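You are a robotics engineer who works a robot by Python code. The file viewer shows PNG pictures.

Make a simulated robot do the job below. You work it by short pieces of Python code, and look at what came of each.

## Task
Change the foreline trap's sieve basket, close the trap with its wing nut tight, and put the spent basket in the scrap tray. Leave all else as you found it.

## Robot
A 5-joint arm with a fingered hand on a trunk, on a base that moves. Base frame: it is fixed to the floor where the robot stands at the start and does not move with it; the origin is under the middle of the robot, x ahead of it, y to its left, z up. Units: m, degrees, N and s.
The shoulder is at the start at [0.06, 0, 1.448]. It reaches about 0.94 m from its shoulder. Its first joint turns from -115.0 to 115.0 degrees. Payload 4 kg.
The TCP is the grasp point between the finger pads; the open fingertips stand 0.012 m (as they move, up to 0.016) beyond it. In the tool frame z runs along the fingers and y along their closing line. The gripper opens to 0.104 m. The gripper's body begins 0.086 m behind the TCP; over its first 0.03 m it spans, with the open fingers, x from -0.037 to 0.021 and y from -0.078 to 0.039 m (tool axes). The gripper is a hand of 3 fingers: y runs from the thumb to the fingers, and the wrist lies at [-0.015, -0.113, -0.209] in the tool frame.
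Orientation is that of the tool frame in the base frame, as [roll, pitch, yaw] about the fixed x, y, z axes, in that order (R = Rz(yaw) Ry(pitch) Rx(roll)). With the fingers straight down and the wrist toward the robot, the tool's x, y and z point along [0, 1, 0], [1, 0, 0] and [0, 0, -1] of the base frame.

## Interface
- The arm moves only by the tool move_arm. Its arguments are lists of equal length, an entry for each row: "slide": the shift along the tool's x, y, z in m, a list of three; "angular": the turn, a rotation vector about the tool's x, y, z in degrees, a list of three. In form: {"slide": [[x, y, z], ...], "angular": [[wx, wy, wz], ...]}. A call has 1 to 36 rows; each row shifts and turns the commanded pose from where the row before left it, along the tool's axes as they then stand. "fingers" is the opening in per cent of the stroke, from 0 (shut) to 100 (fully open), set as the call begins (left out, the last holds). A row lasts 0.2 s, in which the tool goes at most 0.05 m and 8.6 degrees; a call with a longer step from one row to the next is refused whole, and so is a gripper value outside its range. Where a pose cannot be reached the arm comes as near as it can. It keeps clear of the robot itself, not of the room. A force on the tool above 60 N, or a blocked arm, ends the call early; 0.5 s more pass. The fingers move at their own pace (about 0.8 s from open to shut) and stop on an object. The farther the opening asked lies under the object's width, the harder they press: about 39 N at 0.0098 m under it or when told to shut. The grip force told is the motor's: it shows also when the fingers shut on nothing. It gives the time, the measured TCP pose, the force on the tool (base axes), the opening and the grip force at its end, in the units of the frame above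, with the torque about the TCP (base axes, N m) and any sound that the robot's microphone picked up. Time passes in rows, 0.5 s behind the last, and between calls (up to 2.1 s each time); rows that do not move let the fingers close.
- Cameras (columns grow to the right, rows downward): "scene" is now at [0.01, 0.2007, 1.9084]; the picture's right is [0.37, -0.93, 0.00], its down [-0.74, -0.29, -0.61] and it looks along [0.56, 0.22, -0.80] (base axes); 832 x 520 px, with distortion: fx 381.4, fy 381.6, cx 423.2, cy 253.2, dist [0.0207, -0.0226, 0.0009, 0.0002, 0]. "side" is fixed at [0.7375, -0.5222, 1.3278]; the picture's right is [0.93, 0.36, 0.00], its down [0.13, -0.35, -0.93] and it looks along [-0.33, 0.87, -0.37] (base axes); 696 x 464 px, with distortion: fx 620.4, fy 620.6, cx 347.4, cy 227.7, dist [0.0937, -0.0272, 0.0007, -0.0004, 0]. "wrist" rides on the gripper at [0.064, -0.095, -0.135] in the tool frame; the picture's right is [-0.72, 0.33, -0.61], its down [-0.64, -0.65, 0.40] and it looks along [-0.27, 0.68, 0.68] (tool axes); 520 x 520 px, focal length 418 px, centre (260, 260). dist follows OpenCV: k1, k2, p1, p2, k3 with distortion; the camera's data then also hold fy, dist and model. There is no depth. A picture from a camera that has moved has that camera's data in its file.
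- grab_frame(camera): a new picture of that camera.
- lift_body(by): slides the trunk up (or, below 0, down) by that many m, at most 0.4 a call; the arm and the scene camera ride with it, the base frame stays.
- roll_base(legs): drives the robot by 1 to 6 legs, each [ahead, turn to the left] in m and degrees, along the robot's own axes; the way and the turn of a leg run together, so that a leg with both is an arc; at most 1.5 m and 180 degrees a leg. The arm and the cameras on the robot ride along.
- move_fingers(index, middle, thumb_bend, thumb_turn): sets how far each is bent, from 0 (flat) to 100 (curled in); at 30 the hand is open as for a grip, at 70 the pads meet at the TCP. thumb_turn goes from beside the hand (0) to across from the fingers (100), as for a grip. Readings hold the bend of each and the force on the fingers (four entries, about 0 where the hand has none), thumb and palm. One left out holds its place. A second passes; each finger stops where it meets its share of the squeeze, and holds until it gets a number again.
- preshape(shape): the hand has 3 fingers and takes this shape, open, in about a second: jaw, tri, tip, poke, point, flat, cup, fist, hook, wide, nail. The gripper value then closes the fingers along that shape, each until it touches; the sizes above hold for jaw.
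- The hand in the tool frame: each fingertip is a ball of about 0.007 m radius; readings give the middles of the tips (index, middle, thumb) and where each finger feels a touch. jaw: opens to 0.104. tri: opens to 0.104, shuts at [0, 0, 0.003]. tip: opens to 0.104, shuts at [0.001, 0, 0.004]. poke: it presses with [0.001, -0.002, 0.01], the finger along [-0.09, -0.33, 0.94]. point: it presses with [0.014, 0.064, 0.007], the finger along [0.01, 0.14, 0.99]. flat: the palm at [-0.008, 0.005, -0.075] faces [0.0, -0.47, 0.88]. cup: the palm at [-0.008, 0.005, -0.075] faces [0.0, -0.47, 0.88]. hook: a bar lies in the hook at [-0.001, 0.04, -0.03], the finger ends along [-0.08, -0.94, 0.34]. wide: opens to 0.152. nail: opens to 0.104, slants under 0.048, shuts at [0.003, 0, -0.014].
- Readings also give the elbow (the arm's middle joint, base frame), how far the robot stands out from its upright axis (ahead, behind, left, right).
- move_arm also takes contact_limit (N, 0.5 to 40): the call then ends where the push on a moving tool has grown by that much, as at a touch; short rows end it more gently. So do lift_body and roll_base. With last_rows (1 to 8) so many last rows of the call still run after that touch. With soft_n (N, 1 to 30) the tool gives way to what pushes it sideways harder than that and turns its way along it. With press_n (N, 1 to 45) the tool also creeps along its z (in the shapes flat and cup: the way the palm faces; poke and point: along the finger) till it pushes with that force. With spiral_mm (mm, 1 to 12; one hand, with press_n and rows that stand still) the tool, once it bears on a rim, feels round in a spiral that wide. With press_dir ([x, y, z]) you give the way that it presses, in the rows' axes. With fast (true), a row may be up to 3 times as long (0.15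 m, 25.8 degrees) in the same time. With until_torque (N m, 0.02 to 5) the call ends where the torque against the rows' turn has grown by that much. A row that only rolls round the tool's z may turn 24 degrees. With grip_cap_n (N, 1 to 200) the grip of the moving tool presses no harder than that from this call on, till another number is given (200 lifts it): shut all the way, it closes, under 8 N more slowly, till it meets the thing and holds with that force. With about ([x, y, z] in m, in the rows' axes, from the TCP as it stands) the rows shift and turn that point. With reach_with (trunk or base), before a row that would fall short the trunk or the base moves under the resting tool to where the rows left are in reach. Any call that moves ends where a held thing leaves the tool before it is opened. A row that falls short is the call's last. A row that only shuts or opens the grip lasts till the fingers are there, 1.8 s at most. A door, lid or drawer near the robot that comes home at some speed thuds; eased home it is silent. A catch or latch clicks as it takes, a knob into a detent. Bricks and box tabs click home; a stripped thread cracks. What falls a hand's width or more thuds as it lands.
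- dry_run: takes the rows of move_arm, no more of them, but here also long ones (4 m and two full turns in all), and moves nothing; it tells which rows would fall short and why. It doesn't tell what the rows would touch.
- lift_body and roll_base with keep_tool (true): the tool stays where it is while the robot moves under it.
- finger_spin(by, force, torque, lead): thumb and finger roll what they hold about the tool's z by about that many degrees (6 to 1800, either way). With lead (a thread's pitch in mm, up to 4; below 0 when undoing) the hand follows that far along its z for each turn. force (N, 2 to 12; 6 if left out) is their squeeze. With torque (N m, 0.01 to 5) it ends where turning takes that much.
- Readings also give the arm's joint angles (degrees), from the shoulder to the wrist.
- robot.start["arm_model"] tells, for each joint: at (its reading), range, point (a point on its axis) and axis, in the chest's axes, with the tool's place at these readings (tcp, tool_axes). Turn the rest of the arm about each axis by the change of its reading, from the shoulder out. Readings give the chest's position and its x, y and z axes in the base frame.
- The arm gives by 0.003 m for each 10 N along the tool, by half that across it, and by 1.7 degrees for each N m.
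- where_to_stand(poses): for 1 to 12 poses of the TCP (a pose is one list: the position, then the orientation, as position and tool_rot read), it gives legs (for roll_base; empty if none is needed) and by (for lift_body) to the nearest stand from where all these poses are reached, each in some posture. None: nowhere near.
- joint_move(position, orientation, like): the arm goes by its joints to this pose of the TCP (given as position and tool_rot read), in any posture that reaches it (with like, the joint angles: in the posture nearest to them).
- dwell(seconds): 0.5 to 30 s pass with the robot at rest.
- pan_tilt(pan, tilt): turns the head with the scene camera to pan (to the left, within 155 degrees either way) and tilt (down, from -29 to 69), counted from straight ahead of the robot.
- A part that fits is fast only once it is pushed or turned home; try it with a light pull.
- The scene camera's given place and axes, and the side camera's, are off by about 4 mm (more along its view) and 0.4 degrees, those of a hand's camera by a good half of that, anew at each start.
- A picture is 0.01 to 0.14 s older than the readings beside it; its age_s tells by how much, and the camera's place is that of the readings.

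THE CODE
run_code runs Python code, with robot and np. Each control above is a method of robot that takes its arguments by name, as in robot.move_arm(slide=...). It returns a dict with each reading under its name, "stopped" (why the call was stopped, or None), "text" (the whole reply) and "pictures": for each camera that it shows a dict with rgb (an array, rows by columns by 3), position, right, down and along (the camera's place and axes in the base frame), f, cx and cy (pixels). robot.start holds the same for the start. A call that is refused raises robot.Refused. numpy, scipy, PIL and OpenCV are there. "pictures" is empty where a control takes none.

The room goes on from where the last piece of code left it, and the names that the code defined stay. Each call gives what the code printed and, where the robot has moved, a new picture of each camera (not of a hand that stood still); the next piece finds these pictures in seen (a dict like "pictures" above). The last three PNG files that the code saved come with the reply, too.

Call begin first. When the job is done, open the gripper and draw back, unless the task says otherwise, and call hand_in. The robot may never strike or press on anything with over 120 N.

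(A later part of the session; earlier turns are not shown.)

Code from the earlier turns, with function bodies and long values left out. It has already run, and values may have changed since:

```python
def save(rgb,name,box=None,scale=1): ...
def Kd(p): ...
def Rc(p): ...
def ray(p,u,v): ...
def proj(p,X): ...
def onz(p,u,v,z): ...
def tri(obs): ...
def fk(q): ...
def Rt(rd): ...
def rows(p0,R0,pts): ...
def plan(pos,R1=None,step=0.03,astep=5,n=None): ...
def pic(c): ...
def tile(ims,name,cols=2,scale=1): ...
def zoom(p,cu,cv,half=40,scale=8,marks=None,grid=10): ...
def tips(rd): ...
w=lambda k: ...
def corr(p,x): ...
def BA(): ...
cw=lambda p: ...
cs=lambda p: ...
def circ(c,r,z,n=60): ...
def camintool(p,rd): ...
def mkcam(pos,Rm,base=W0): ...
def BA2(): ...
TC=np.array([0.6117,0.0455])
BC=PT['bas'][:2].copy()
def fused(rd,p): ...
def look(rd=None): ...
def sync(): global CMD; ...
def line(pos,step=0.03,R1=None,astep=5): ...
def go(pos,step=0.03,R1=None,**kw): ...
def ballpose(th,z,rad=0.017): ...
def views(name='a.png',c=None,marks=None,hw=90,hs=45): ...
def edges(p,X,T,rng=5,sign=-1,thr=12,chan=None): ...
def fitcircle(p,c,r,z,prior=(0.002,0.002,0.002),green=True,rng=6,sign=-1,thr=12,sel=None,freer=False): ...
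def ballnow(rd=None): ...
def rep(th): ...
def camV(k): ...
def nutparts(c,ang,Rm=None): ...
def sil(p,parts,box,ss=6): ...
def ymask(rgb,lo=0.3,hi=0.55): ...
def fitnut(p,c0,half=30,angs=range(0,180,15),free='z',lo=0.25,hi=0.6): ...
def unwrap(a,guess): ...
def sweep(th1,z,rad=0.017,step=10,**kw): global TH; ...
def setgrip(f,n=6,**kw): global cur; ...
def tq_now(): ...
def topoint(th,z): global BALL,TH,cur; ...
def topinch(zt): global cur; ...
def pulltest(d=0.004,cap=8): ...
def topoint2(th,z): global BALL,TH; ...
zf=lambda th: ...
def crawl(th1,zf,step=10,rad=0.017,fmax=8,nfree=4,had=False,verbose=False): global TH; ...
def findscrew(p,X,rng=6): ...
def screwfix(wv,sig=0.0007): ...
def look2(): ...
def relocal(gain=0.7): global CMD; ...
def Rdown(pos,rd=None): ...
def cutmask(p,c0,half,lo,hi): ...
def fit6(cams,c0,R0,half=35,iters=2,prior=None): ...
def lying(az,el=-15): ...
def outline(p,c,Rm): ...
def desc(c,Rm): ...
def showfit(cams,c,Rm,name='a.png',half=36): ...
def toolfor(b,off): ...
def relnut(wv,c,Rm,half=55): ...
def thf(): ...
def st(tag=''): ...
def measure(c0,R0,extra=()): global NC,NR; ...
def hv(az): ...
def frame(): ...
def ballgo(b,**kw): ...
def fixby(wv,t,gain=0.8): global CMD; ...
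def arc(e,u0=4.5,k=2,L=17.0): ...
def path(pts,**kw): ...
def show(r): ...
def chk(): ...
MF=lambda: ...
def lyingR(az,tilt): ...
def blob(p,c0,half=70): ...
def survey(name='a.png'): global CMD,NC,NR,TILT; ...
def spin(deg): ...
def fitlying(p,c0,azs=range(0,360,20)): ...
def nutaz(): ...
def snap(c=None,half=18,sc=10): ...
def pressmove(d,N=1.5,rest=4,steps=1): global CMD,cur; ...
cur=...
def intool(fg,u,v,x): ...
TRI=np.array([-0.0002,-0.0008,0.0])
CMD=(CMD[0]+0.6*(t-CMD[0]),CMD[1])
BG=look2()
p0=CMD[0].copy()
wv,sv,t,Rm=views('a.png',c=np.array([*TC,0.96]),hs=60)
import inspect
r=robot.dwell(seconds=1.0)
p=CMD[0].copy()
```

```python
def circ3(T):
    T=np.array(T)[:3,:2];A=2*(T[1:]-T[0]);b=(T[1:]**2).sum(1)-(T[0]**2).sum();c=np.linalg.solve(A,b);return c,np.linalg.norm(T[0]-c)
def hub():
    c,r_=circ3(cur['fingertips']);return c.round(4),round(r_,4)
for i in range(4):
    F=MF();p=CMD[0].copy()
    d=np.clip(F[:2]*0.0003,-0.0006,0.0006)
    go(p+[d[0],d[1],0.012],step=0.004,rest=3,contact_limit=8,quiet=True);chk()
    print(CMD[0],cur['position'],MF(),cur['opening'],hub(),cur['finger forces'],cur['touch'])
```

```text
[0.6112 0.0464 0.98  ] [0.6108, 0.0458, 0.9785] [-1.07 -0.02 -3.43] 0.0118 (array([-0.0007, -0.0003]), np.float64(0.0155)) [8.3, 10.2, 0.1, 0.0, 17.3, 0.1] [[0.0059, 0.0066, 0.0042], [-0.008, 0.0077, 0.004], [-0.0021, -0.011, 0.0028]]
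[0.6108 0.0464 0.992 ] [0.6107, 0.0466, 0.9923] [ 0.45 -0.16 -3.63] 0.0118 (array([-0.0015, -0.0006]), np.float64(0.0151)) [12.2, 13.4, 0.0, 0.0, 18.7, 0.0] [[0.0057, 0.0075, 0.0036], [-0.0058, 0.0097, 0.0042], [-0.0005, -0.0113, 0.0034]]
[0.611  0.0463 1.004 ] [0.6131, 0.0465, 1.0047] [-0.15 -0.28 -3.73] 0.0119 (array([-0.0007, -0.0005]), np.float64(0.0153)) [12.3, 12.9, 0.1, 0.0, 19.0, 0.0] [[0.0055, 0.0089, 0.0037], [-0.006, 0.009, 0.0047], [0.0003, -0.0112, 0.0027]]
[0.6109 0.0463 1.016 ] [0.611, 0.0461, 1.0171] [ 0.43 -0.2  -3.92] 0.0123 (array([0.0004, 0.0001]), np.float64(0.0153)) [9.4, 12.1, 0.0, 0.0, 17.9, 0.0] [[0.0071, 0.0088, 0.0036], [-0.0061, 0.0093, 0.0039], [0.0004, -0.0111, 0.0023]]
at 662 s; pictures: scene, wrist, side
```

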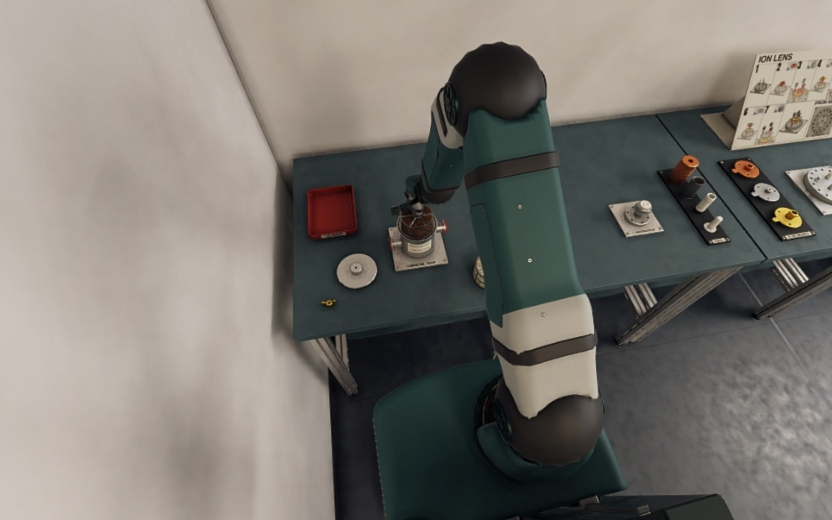

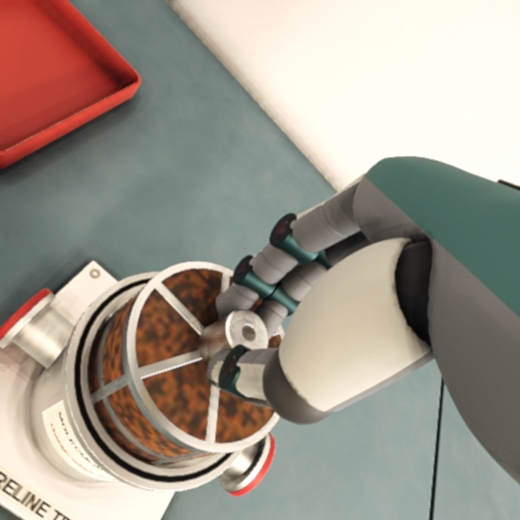

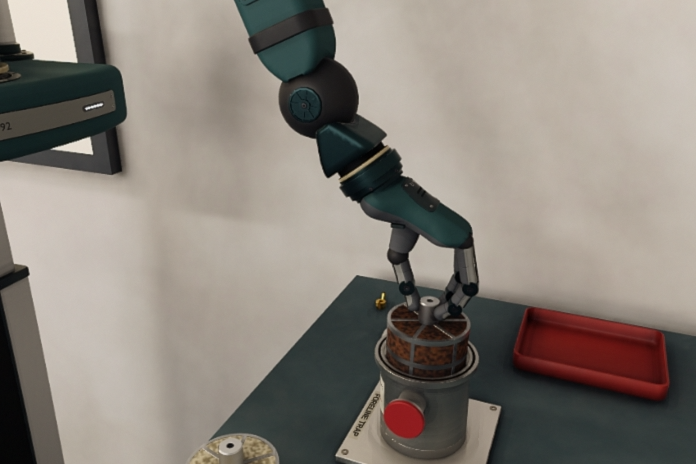

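```python
w_ref=pic('wrist');CMD_axis=CMD[0].copy()
for i in range(4):
    F=MF();p=CMD[0].copy()
    d=np.clip(F[:2]*0.0002,-0.0004,0.0004)
    go(p+[d[0],d[1],0.016],step=0.004,rest=3,contact_limit=8,quiet=True);chk()
    print(CMD[0],cur['position'],MF(),cur['opening'],hub(),cur['finger forces'],cur['touch'])
w1=pic('wrist');s1=pic('side')
tile([zoom(w_ref,230,340,half=90,scale=4,grid=20),zoom(w1,230,340,half=90,scale=4,grid=20)],'a.png')
```

```text
[0.611  0.0462 1.032 ] [0.6122, 0.0454, 1.0319] [ 0.03  0.08 -3.64] 0.0123 (array([ 0.0003, -0.0003]), np.float64(0.0156)) [10.0, 11.0, 0.0, 0.0, 17.6, 0.0] [[0.0077, 0.0076, 0.0032], [-0.0061, 0.0091, 0.0035], [0.0, -0.0111, 0.0016]]
[0.611  0.0462 1.048 ] [0.6123, 0.0447, 1.0493] [ 0.71 -0.18 -3.81] 0.0123 (array([ 0.0003, -0.0003]), np.float64(0.0156)) [10.1, 11.3, 0.1, 0.0, 17.7, 0.0] [[0.0067, 0.0083, 0.0035], [-0.0062, 0.0088, 0.0051], [0.0004, -0.011, 0.0015]]
[0.6112 0.0462 1.064 ] [0.6119, 0.0468, 1.0648] [-0.13 -0.1  -3.35] 0.0123 (array([ 0.0003, -0.0003]), np.float64(0.0156)) [10.0, 10.8, 0.0, 0.0, 17.8, 0.1] [[0.0072, 0.0086, 0.0043], [-0.0065, 0.0084, 0.0042], [0.0009, -0.0103, 0.0019]]
[0.6111 0.0462 1.08  ] [0.6127, 0.0465, 1.0801] [ 0.24  0.29 -3.43] 0.0128 (array([-0.    , -0.0005]), np.float64(0.0159)) [9.5, 7.8, 0.0, 0.1, 17.0, 0.0] [[0.0082, 0.0078, 0.0044], [-0.0079, 0.0081, 0.0033], [0.0014, -0.0114, 0.0017]]
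at 669 s; pictures: scene, wrist, side, a.png
```

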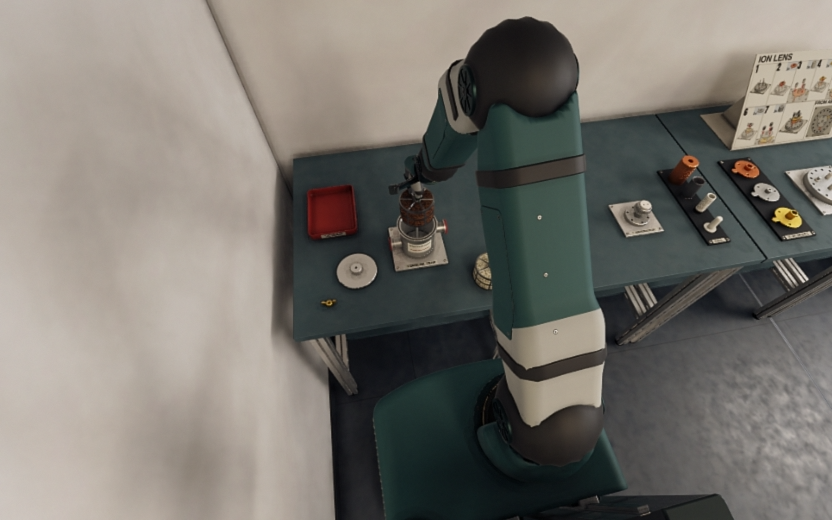

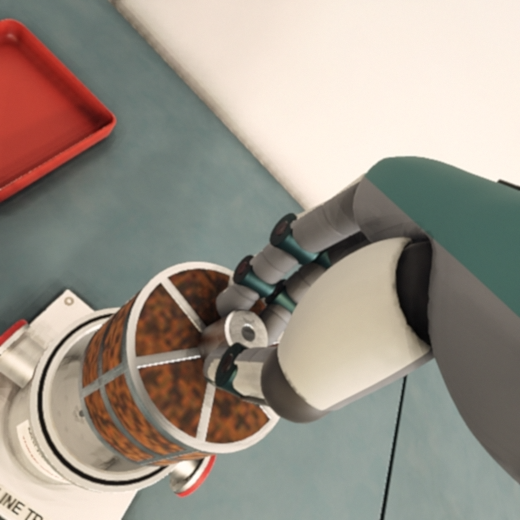

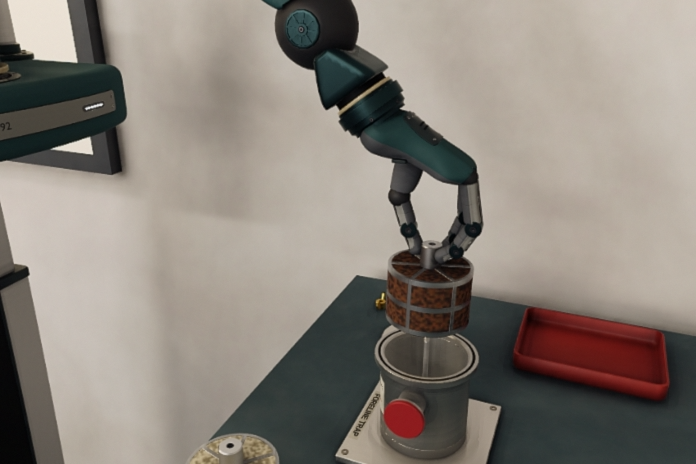

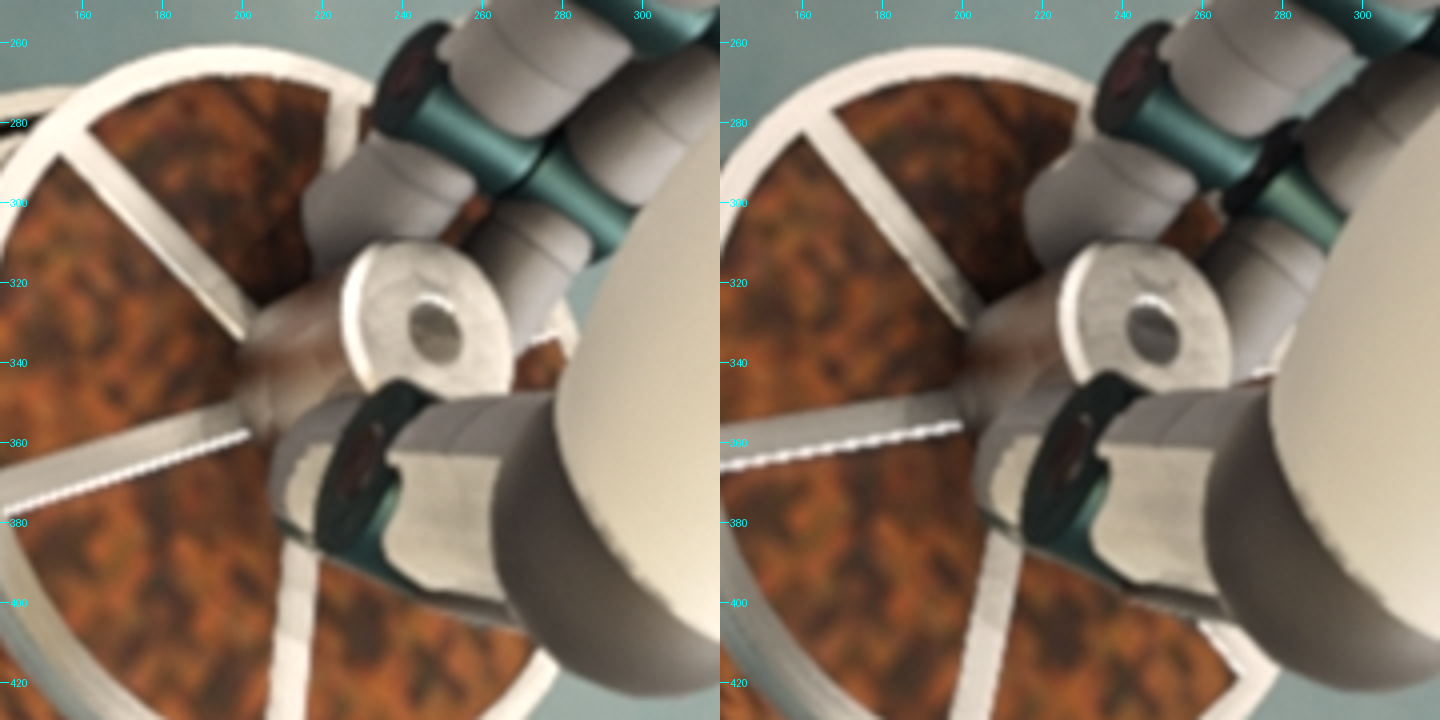

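```python
def smooth(pts,step=0.012,ramp=3):
    """polyline through pts from CMD, eased at both ends"""
    P=np.vstack([CMD[0]]+[np.array(q,float) for q in pts]);d=np.r_[0,np.cumsum(np.linalg.norm(np.diff(P,axis=0),axis=1))];L=d[-1]
    n=int(np.ceil(L/step))+ramp
    w=np.minimum(np.minimum(np.arange(1,n+1),np.arange(n,0,-1))/(ramp+1),1.0);s_=np.cumsum(w)/w.sum()*L
    return [np.array([np.interp(v,d,P[:,k]) for k in range(3)]) for v in s_]
def dry(pts):
    P=[(np.array(q[0],float),q[1]) if isinstance(q,tuple) else (np.array(q,float),Rdown(q)) for q in pts]
    sl,an=rows(CMD[0],CMD[1],P);r=robot.dry_run(slide=sl,angular=an);print(r['text'][:600]);return r
pts=smooth([[0.68,0.16,1.075],[0.73,0.24,1.01],[0.76,0.28,0.98]],step=0.012)
print(len(pts));dry(pts+[[0.76,0.28,0.93]]);
```

```text
29
every row is in reach
fingertips at the last pose, as now bent (base frame): [[0.768, 0.293, 0.926], [0.775, 0.275, 0.927], [0.745, 0.275, 0.928]]
at 669 s; pictures: scene, wrist, side
```

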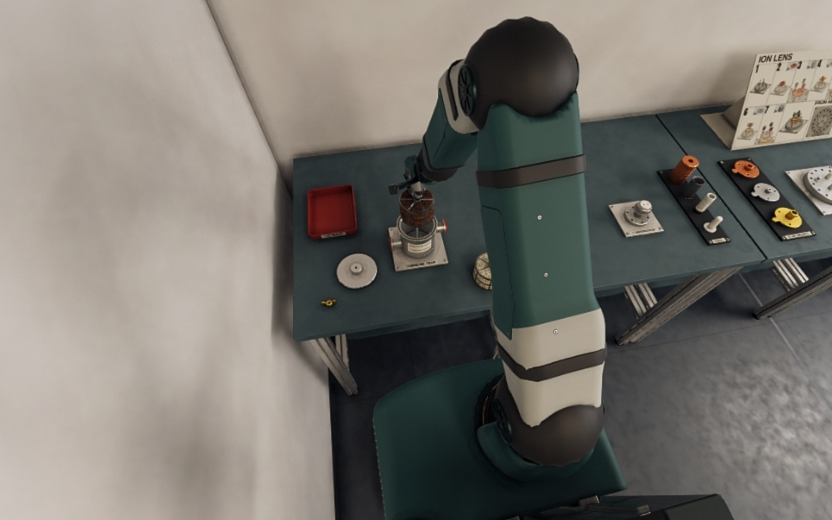

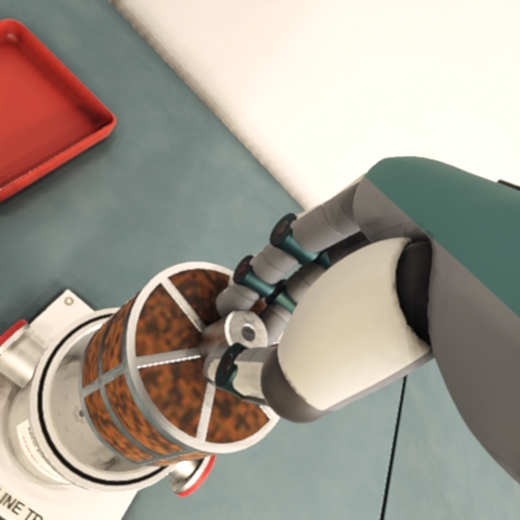

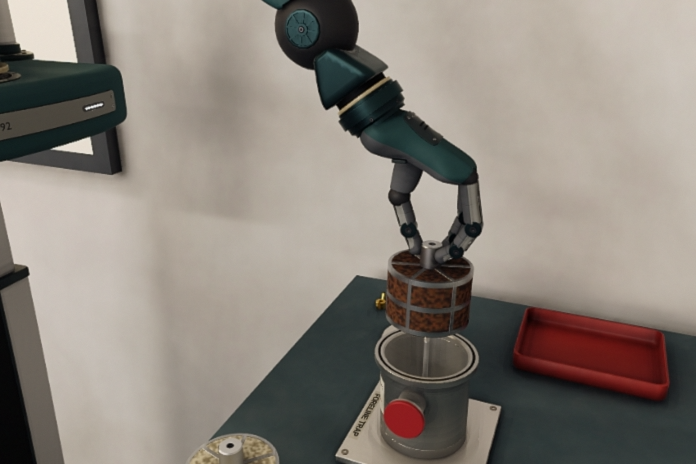

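```python
path(pts,rest=3);chk();print(hub(),cur['touch'])
w1=pic('wrist');s1=pic('side')
tile([zoom(w1,230,340,half=90,scale=4,grid=20),zoom(s1,590,300,half=120,scale=3,grid=20)],'a.png')
```

```text
stop: None | t 675.6 pos [0.7606, 0.2808, 0.9796] rot [-179.8, -0.1, 110.4] F [-0.02, 0.21, -3.65] T [0.0, 0.0, 0.02] open 0.013 grip 19.8 ff [8.9, 9.6, 0.1, 0.0, 16.3, 0.0]
    ['touch: [[0.006, 0.008, 0.004], [-0.008, 0.0079, 0.004], [-0.0012, -0.0107, 0.0021]]']
(array([-0.0006, -0.0006]), np.float64(0.0153)) [[0.006, 0.008, 0.004], [-0.008, 0.0079, 0.004], [-0.0012, -0.0107, 0.0021]]
at 676 s; pictures: scene, wrist, side, a.png
```

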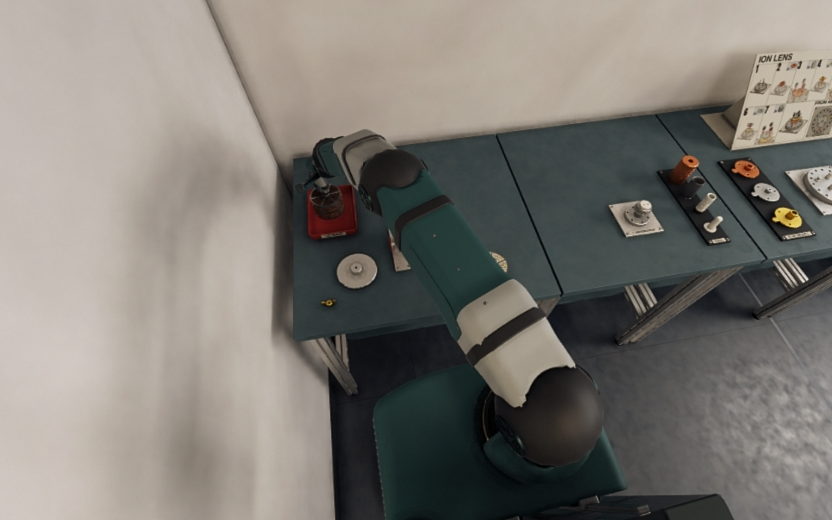

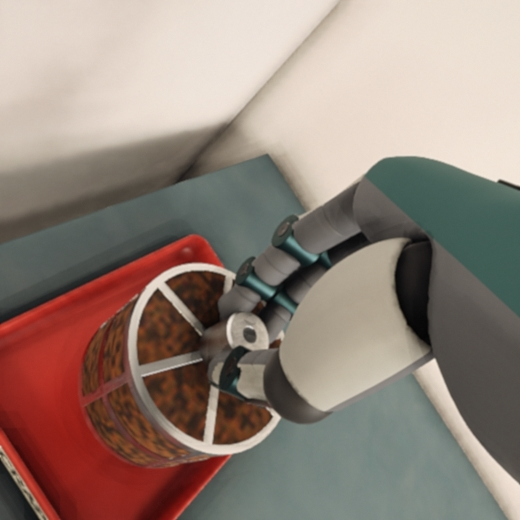

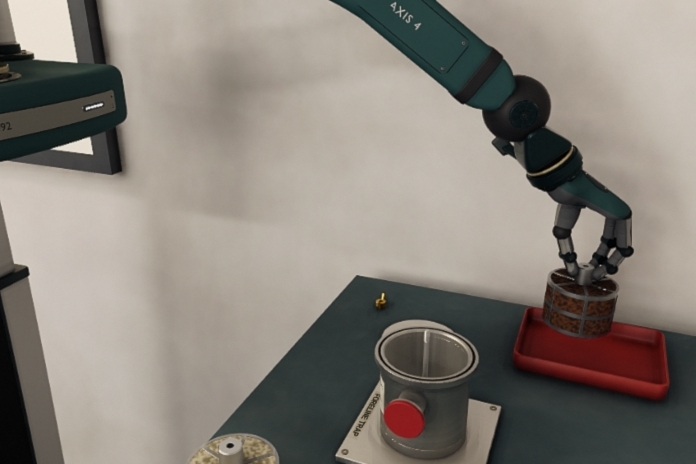

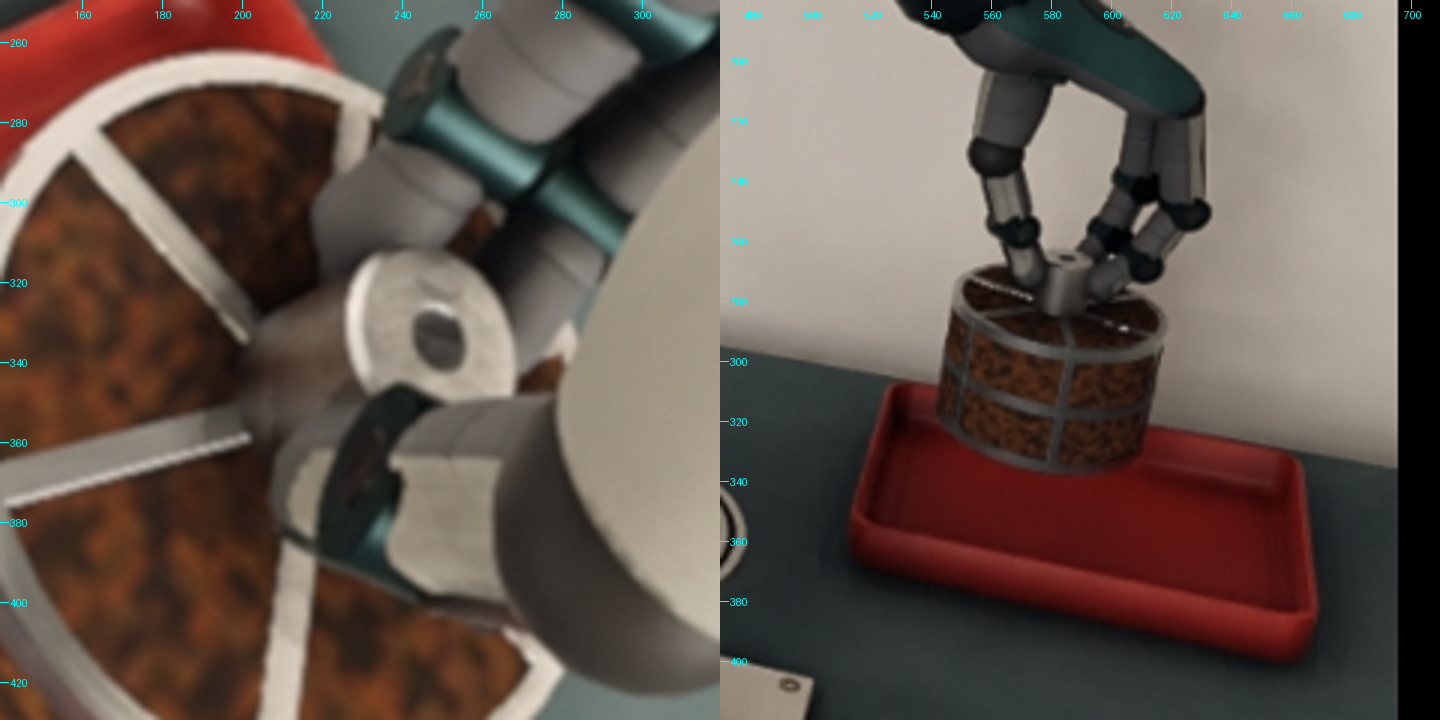

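```python
wv,sv,t,Rm=look()
fp=circ((0.76,0.28),0.043,0.852)
rim=np.array([[0.69,0.213,0.874],[0.867,0.213,0.874],[0.867,0.347,0.874],[0.69,0.347,0.874]])
M=np.vstack([fp[::max(1,len(fp)//16)],rim])
sc=pic('scene')
tile([zoom(wv,130,380,half=140,scale=2,marks=proj(wv,M)),zoom(sv,590,340,half=93,scale=3,marks=proj(sv,M)),zoom(sc,332,212,half=40,scale=7,marks=proj(sc,M))],'a.png')
```

```text
Traceback (most recent call last):
  File "code76", line 6, in <module>
    tile([zoom(wv,130,380,half=140,scale=2,marks=proj(wv,M)),zoom(sv,590,340,half=93,scale=3,marks=proj(sv,M)),zoom(sc,332,212,half=40,scale=7,marks=proj(sc,M))],'a.png')
    ~~~~^^^^^^^^^^^^^^^^^^^^^^^^^^^^^^^^^^^^^^^^^^^^^^^^^^^^^^^^^^^^^^^^^^^^^^^^^^^^^^^^^^^^^^^^^^^^^^^^^^^^^^^^^^^^^^^^^^^^^^^^^^^^^^^^^^^^^^^^^^^^^^^^^^^^^^^^^^^^^^^^^^
  File "code6", line 20, in tile
    for i,m in enumerate(ims): T[i//cols*h:(i//cols+1)*h,i%cols*w:(i%cols+1)*w]=m
                               ~^^^^^^^^^^^^^^^^^^^^^^^^^^^^^^^^^^^^^^^^^^^^^^^
ValueError: could not broadcast input array from shape (558,558,3) into shape (560,560,3)
at 676 s; pictures: none, as the robot has not moved
```

```python
tile([zoom(wv,130,380,half=140,scale=2,marks=proj(wv,M)),zoom(sv,590,340,half=70,scale=4,marks=proj(sv,M)),zoom(sc,332,212,half=40,scale=7,marks=proj(sc,M))],'a.png')
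```

```text
at 676 s; pictures: a.png
```

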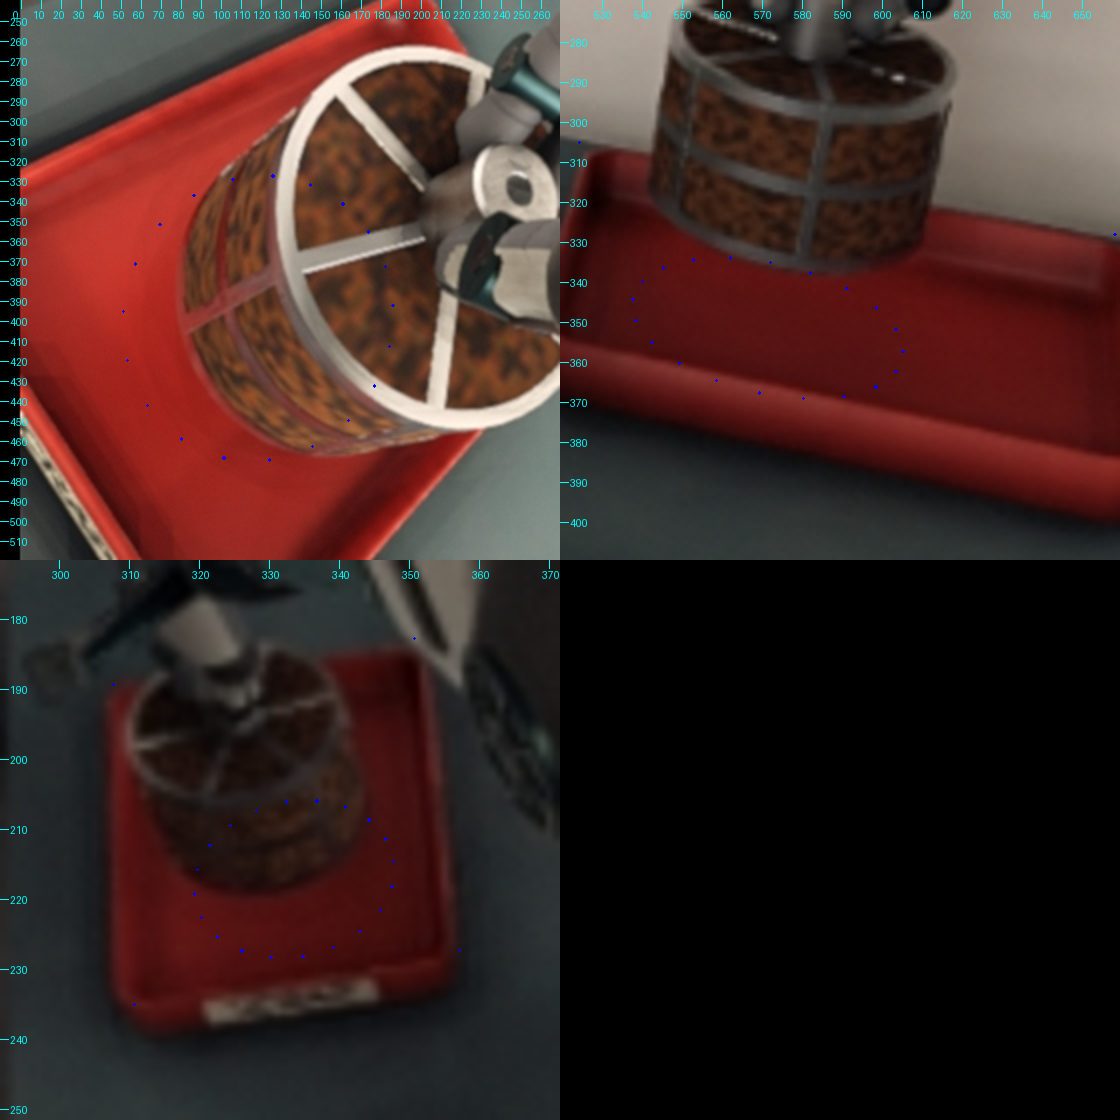

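```python
path(smooth([[0.765,0.28,0.942]],step=0.008,ramp=1),rest=2,contact_limit=4);
if not cur['stopped']:
    for i in range(12):
        p=CMD[0].copy();go(p+[0,0,-0.002],rest=3,quiet=True)
        print(CMD[0],cur['position'],MF(),cur['opening'])
        if MF()[2]>-1.5: break
```

```text
stop: None | t 677.9 pos [0.7657, 0.2801, 0.9429] rot [-179.8, -0.1, 110.4] F [0.24, 0.24, -3.68] T [-0.03, -0.01, 0.02] open 0.013 grip 20.0 ff [9.0, 9.5, 0.1, 0.1, 16.4, 0.1]
    ['touch: [[0.0059, 0.0085, 0.0045], [-0.0074, 0.0079, 0.004], [-0.0011, -0.0107, 0.0022]]']
[0.765 0.28  0.94 ] [0.7655, 0.2791, 0.9407] [ 0.35 -0.1  -3.49] 0.013
[0.765 0.28  0.938] [0.7648, 0.2812, 0.9384] [-0.15 -0.34 -3.37] 0.013
[0.765 0.28  0.936] [0.7647, 0.2799, 0.9359] [ 0.18 -0.06 -3.6 ] 0.013
[0.765 0.28  0.934] [0.7644, 0.2805, 0.9352] [-0.19 -0.24 -2.86] 0.0126
[0.765 0.28  0.932] [0.7655, 0.28, 0.933] [-0.34 -0.07 -0.58] 0.0126
at 682 s; pictures: scene, wrist, side
```

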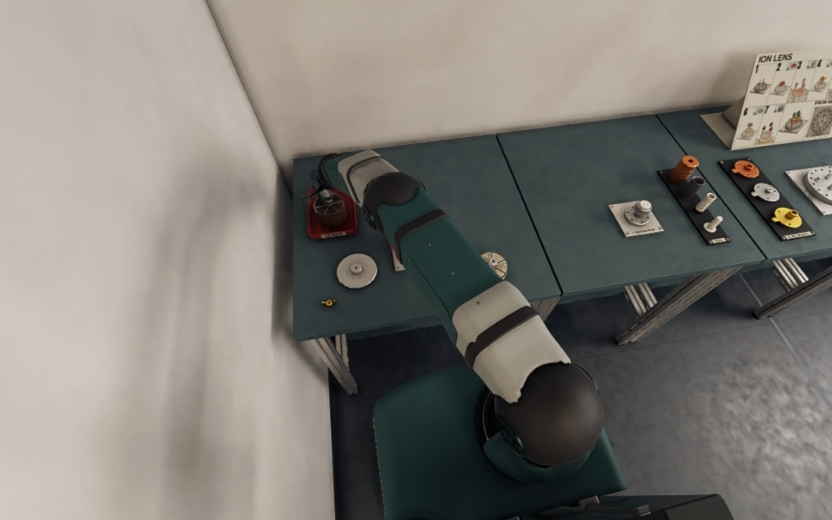

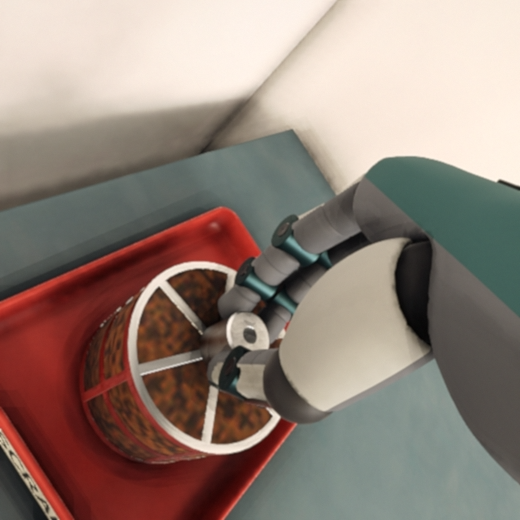

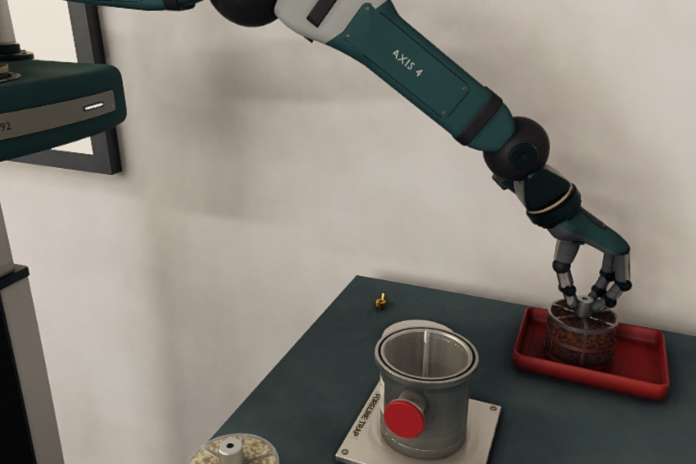

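```python
p=CMD[0].copy();go(p+[0,0,-0.0005],rest=2)
setgrip(25,n=5);setgrip(40,n=4)
p=CMD[0].copy();go(p+[0,0,0.03],step=0.008,rest=1,contact_limit=4);chk()
pts=smooth([[0.75,0.27,1.02],[0.66,0.10,1.07],[0.63,0.02,1.07]],step=0.025,ramp=2)
path(pts,rest=3);chk()
```

```text
stop: None | t 683.1 pos [0.7656, 0.2798, 0.933] rot [-179.9, -0.1, 110.4] F [0.11, -0.55, -0.13] T [0.01, -0.05, 0.01] open 0.0127 grip 19.9 ff [9.1, 9.2, 0.1, 0.0, 17.5, 0.1]
    ['touch: [[0.0074, 0.0062, 0.0044], [-0.007, 0.0077, 0.0045], [-0.0009, -0.0113, 0.0022]]']
stop: None | t 684.9 pos [0.7657, 0.2811, 0.9315] rot [-179.8, -0.1, 110.4] F [-0.04, -0.11, 0.25] T [0.03, 0.0, 0.01] open 0.027 grip 0.0 ff [0.0, 0.0, 0.1, 0.0, 0.0, 0.1]
   tips [[0.0094, 0.0197, 0.0044], [-0.0092, 0.0201, 0.0036], [0.0004, -0.0213, 0.0023]] [60.0, 60.0, 59.0, 100.0]
stop: None | t 686.3 pos [0.7657, 0.2811, 0.9315] rot [-179.8, -0.1, 110.4] F [0.3, -0.08, 0.12] T [0.0, -0.01, -0.02] open 0.0415 grip 0.1 ff [0.0, 0.1, 0.0, 0.0, 0.1, 0.0]
   tips [[0.0095, 0.0282, 0.0042], [-0.0075, 0.0278, 0.0038], [-0.0003, -0.0288, 0.0026]] [54.0, 54.0, 54.0, 100.0]
stop: None | t 688.2 pos [0.7666, 0.2796, 0.9625] rot [-179.9, 0.0, 110.4] F [0.3, -1.0, 0.0] T [0.03, 0.02, 0.0] open 0.0415 grip 0.1 ff [0.0, 0.0, 0.0, 0.0, 0.1, 0.0]
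stop: None | t 692.0 pos [0.6304, 0.0187, 1.0709] rot [180.0, -0.1, 90.3] F [-0.12, -0.12, 0.07] T [0.01, 0.01, 0.0] open 0.0415 grip 0.0 ff [0.0, 0.0, 0.1, 0.0, 0.1, 0.0]
at 692 s; pictures: scene, wrist, side
```

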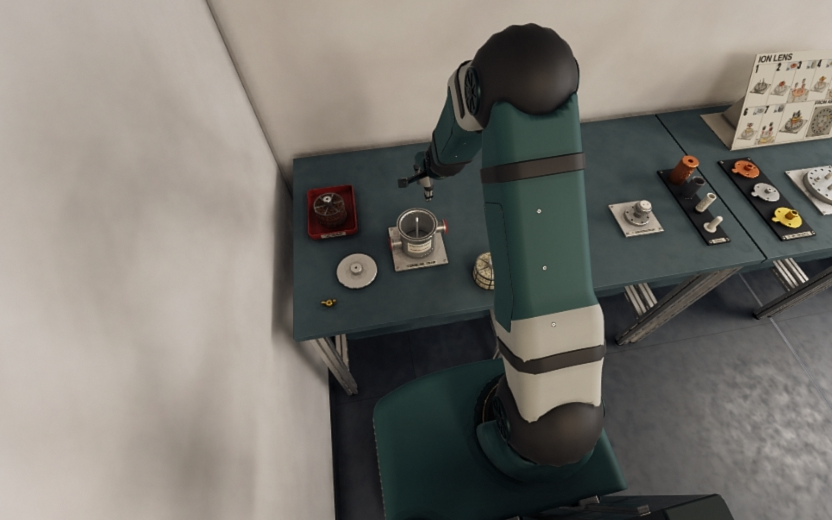

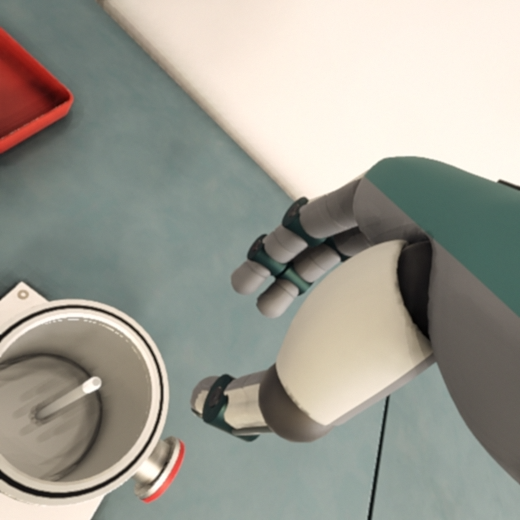

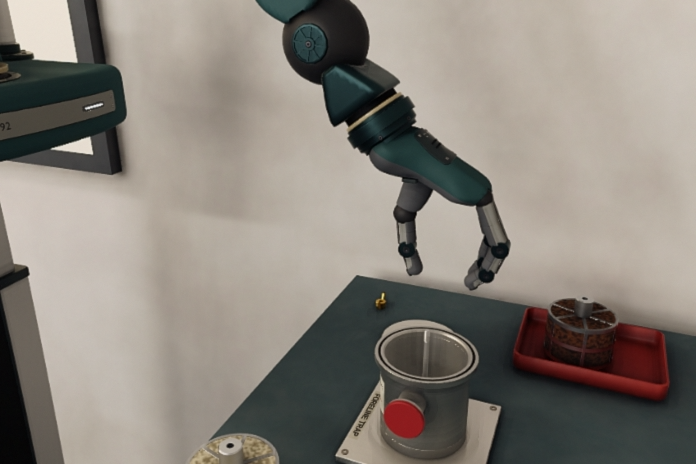

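```python
print(BC)
pB=toolfor([BC[0],BC[1],0.965],TRI)
pts=smooth([[0.60,-0.07,1.04],[0.52,-0.12,0.99],pB],step=0.02,ramp=2)
r=dry(pts)
if 'every row' in r['text']:
    path(pts,rest=3);chk()
    wv,sv,t,Rm=look();print(t,CMD[0])
    M=np.vstack([circ(BC[:2],0.011,0.9325),circ(BC[:2],0.043,0.910)])
    views('a.png',c=np.array([BC[0],BC[1],0.925]),marks=M,hw=90,hs=60);
```

```text
[ 0.4725 -0.1287]
every row is in reach
fingertips at the last pose, as now bent (base frame): [[0.502, -0.13, 0.961], [0.497, -0.146, 0.961], [0.445, -0.119, 0.962]]
stop: None | t 695.7 pos [0.4736, -0.1302, 0.9656] rot [179.9, -0.1, 70.7] F [0.24, 0.66, -0.19] T [-0.01, 0.0, -0.01] open 0.0415 grip 0.1 ff [0.0, 0.0, 0.1, 0.0, 0.1, 0.0]
[ 0.4737 -0.1297  0.9661] [ 0.4733 -0.1288  0.965 ]
at 696 s; pictures: scene, wrist, side, a.png
```

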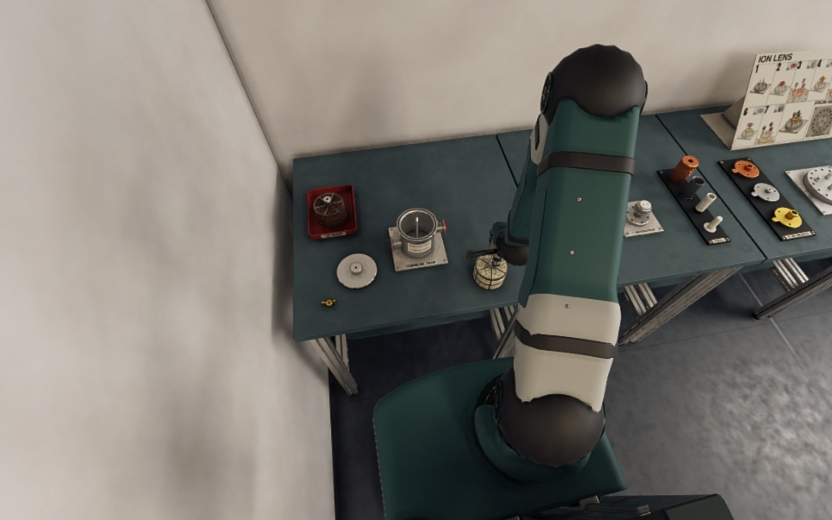

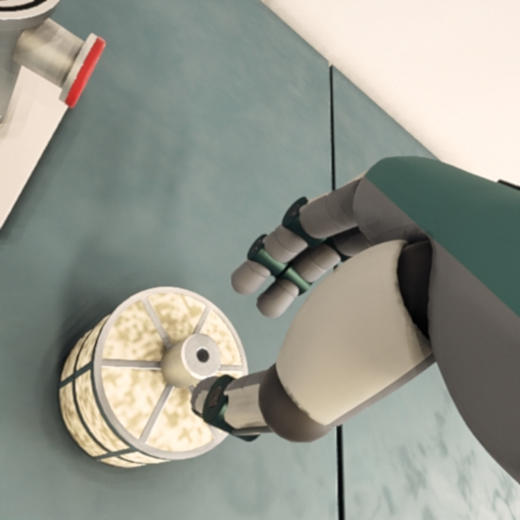

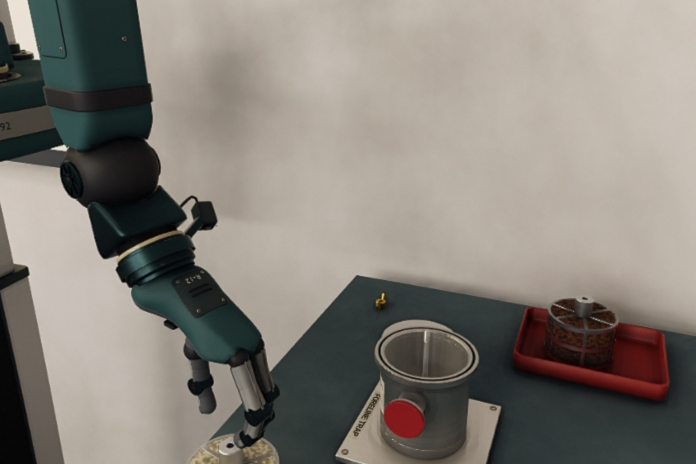

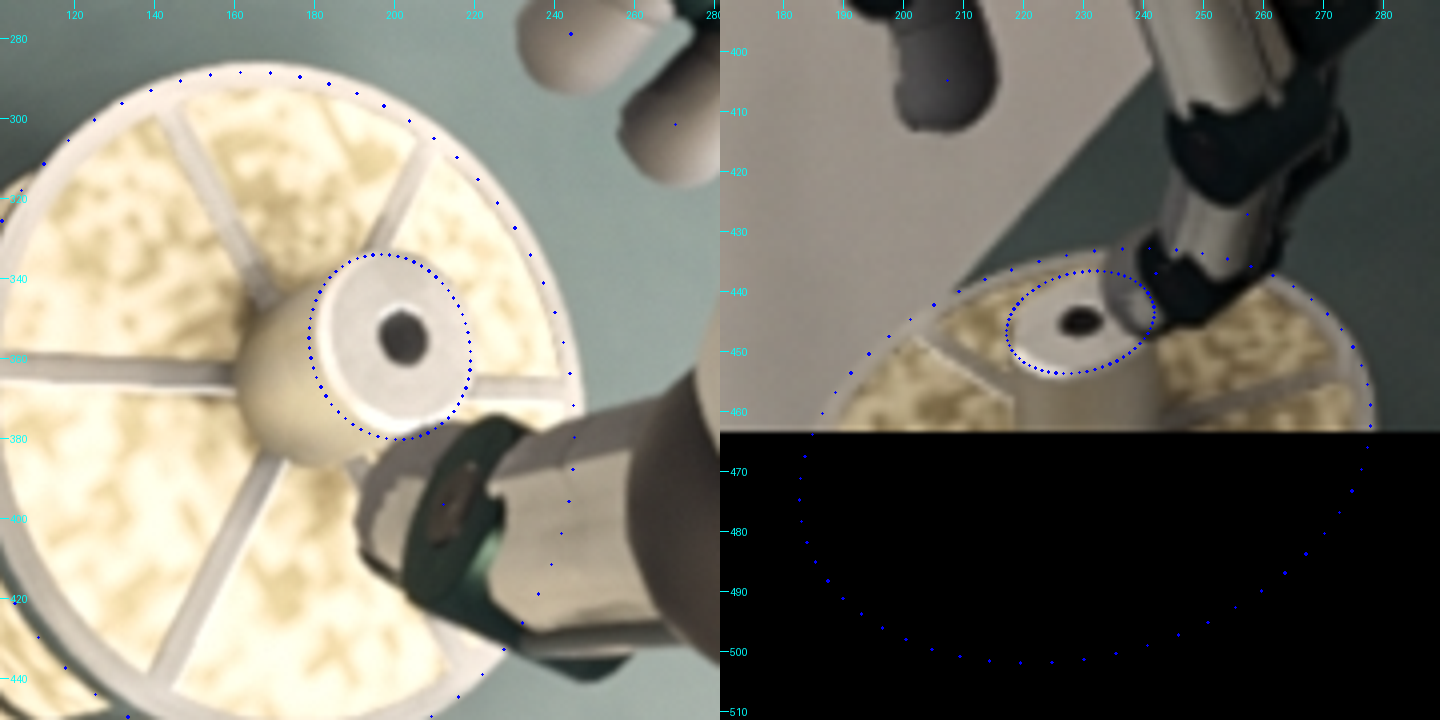

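```python
def darkspot(cam,u,v,h=9,thr=0.5):
    im=cam['rgb'].astype(float).mean(2);u0,v0=int(round(u)),int(round(v))
    W=im[v0-h:v0+h+1,u0-h:u0+h+1];lo,hi=W.min(),np.percentile(W,80)
    w=np.clip((lo+(hi-lo)*thr-W),0,None)
    from scipy import ndimage as ni
    lab,n=ni.label(w>0);k=lab[np.unravel_index(np.argmin(W+0.5*np.hypot(*(np.mgrid[-h:h+1,-h:h+1]))),W.shape)]
    w=(lab==k)*1.0;yy,xx=np.mgrid[-h:h+1,-h:h+1]
    return np.array([u0+(w*xx).sum()/w.sum(),v0+(w*yy).sum()/w.sum()])
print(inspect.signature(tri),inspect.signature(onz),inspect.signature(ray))
wv,sv,t,Rm=look();a=darkspot(wv,202,355,10);b=darkspot(sv,230,445,6);print(a,b,onz(wv,*a,0.9325),onz(sv,*b,0.9325))
pB=toolfor([BC[0]+0.0005,BC[1],0.9295],TRI)
go(pB+[0,0,0.012],step=0.008,rest=1,contact_limit=3);chk()
go(pB,step=0.004,rest=3,contact_limit=3);chk()
wv,sv,t,Rm=views('a.png',c=np.array([BC[0],BC[1],0.925]),marks=M,hw=90,hs=60);print(t,CMD[0])
```

```text
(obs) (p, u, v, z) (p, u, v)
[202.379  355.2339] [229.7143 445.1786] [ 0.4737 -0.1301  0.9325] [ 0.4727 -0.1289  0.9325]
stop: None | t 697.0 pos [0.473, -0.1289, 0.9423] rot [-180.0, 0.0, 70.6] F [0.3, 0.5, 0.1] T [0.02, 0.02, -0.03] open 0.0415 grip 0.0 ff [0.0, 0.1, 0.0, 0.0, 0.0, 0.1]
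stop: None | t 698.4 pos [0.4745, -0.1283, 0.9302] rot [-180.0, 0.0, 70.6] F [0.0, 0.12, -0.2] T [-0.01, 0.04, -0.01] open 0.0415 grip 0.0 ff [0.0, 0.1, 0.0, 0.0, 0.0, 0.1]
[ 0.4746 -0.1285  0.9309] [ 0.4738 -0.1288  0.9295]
at 698 s; pictures: scene, wrist, side, a.png
```

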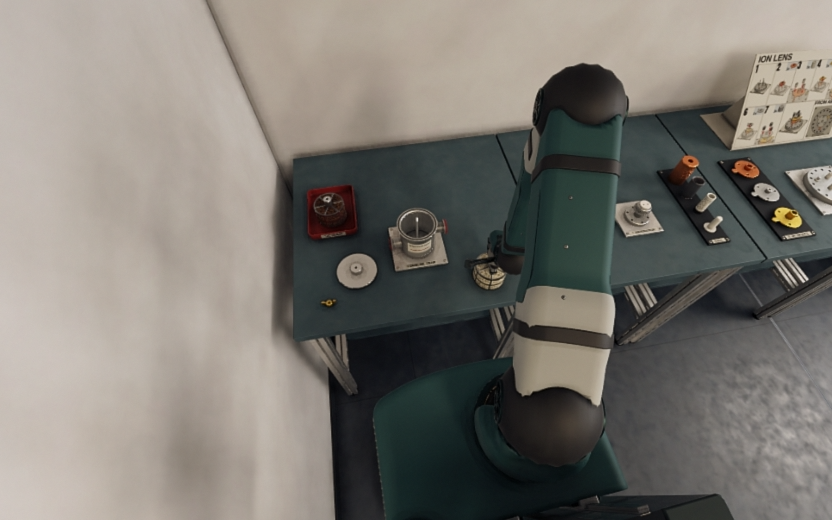

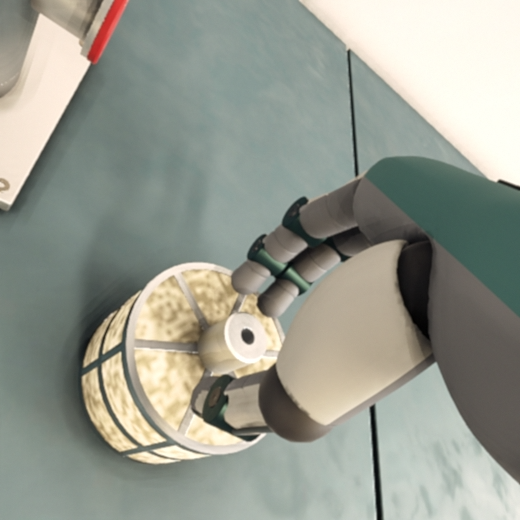

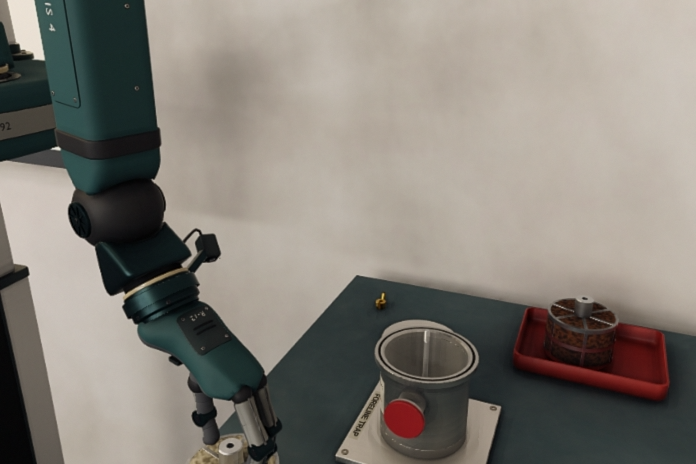

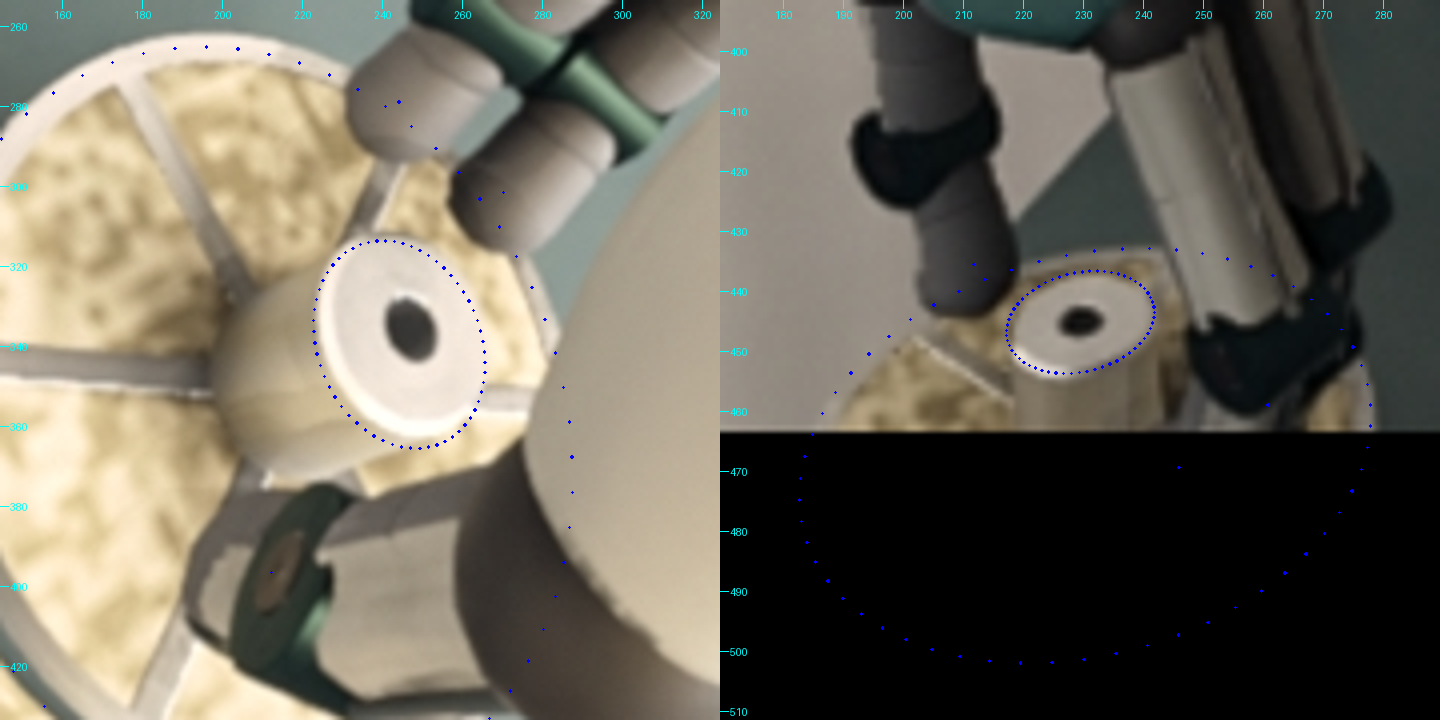

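```python
p=CMD[0].copy();go(p+[-0.0005,0.0001,-0.0007],rest=2,quiet=True)
setgrip(24,n=4)
setgrip(0,n=8,grip_cap_n=20);print(hub())
pG=CMD[0].copy();w_ref=pic('wrist');print(darkspot(w_ref,247,334,10))
go(pG+[0,0,0.008],step=0.003,rest=4);chk();print(hub())
w1=pic('wrist');print(darkspot(w1,247,334,10))
tile([zoom(w_ref,230,340,half=90,scale=4,grid=20),zoom(w1,230,340,half=90,scale=4,grid=20)],'a.png')
```

```text
stop: None | t 700.7 pos [0.4726, -0.1276, 0.93] rot [-180.0, 0.0, 70.6] F [0.07, 0.03, -0.09] T [-0.01, 0.0, 0.0] open 0.0245 grip 0.0 ff [0.0, 0.0, 0.0, 0.1, 0.0, 0.0]
   tips [[0.008, 0.0184, 0.0033], [-0.0072, 0.0197, 0.0041], [-0.0011, -0.0208, 0.0028]] [60.0, 60.0, 61.0, 100.0]
stop: None | t 703.1 pos [0.4726, -0.1275, 0.9297] rot [-180.0, 0.0, 70.6] F [-0.04, 0.3, 0.1] T [0.0, -0.01, 0.01] open 0.0144 grip 14.5 ff [6.8, 8.2, 0.0, 0.0, 12.6, 0.0]
    ['touch: [[0.0047, 0.0102, 0.0046], [-0.0059, 0.0111, 0.0049], [-0.0013, -0.0086, 0.0025]]']
   tips [[0.007, 0.0142, 0.0039], [-0.0092, 0.0144, 0.0045], [-0.0001, -0.0139, 0.0033]] [65.0, 64.0, 65.0, 100.0]
(array([-0.0013,  0.0013]), np.float64(0.0153))
[239.5 343. ]
stop: None | t 704.6 pos [0.4728, -0.1297, 0.9373] rot [180.0, 0.0, 70.5] F [0.35, 0.03, -2.97] T [-0.03, 0.01, 0.0] open 0.0138 grip 20.8 ff [8.4, 11.8, 0.0, 0.0, 18.1, 0.1]
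    ['touch: [[0.006, 0.0112, 0.0042], [-0.0057, 0.012, 0.0044], [-0.0006, -0.0086, 0.0031]]']
(array([-0.0013,  0.0018]), np.float64(0.0148))
[241.4038 342.1154]
at 705 s; pictures: scene, wrist, side, a.png
```

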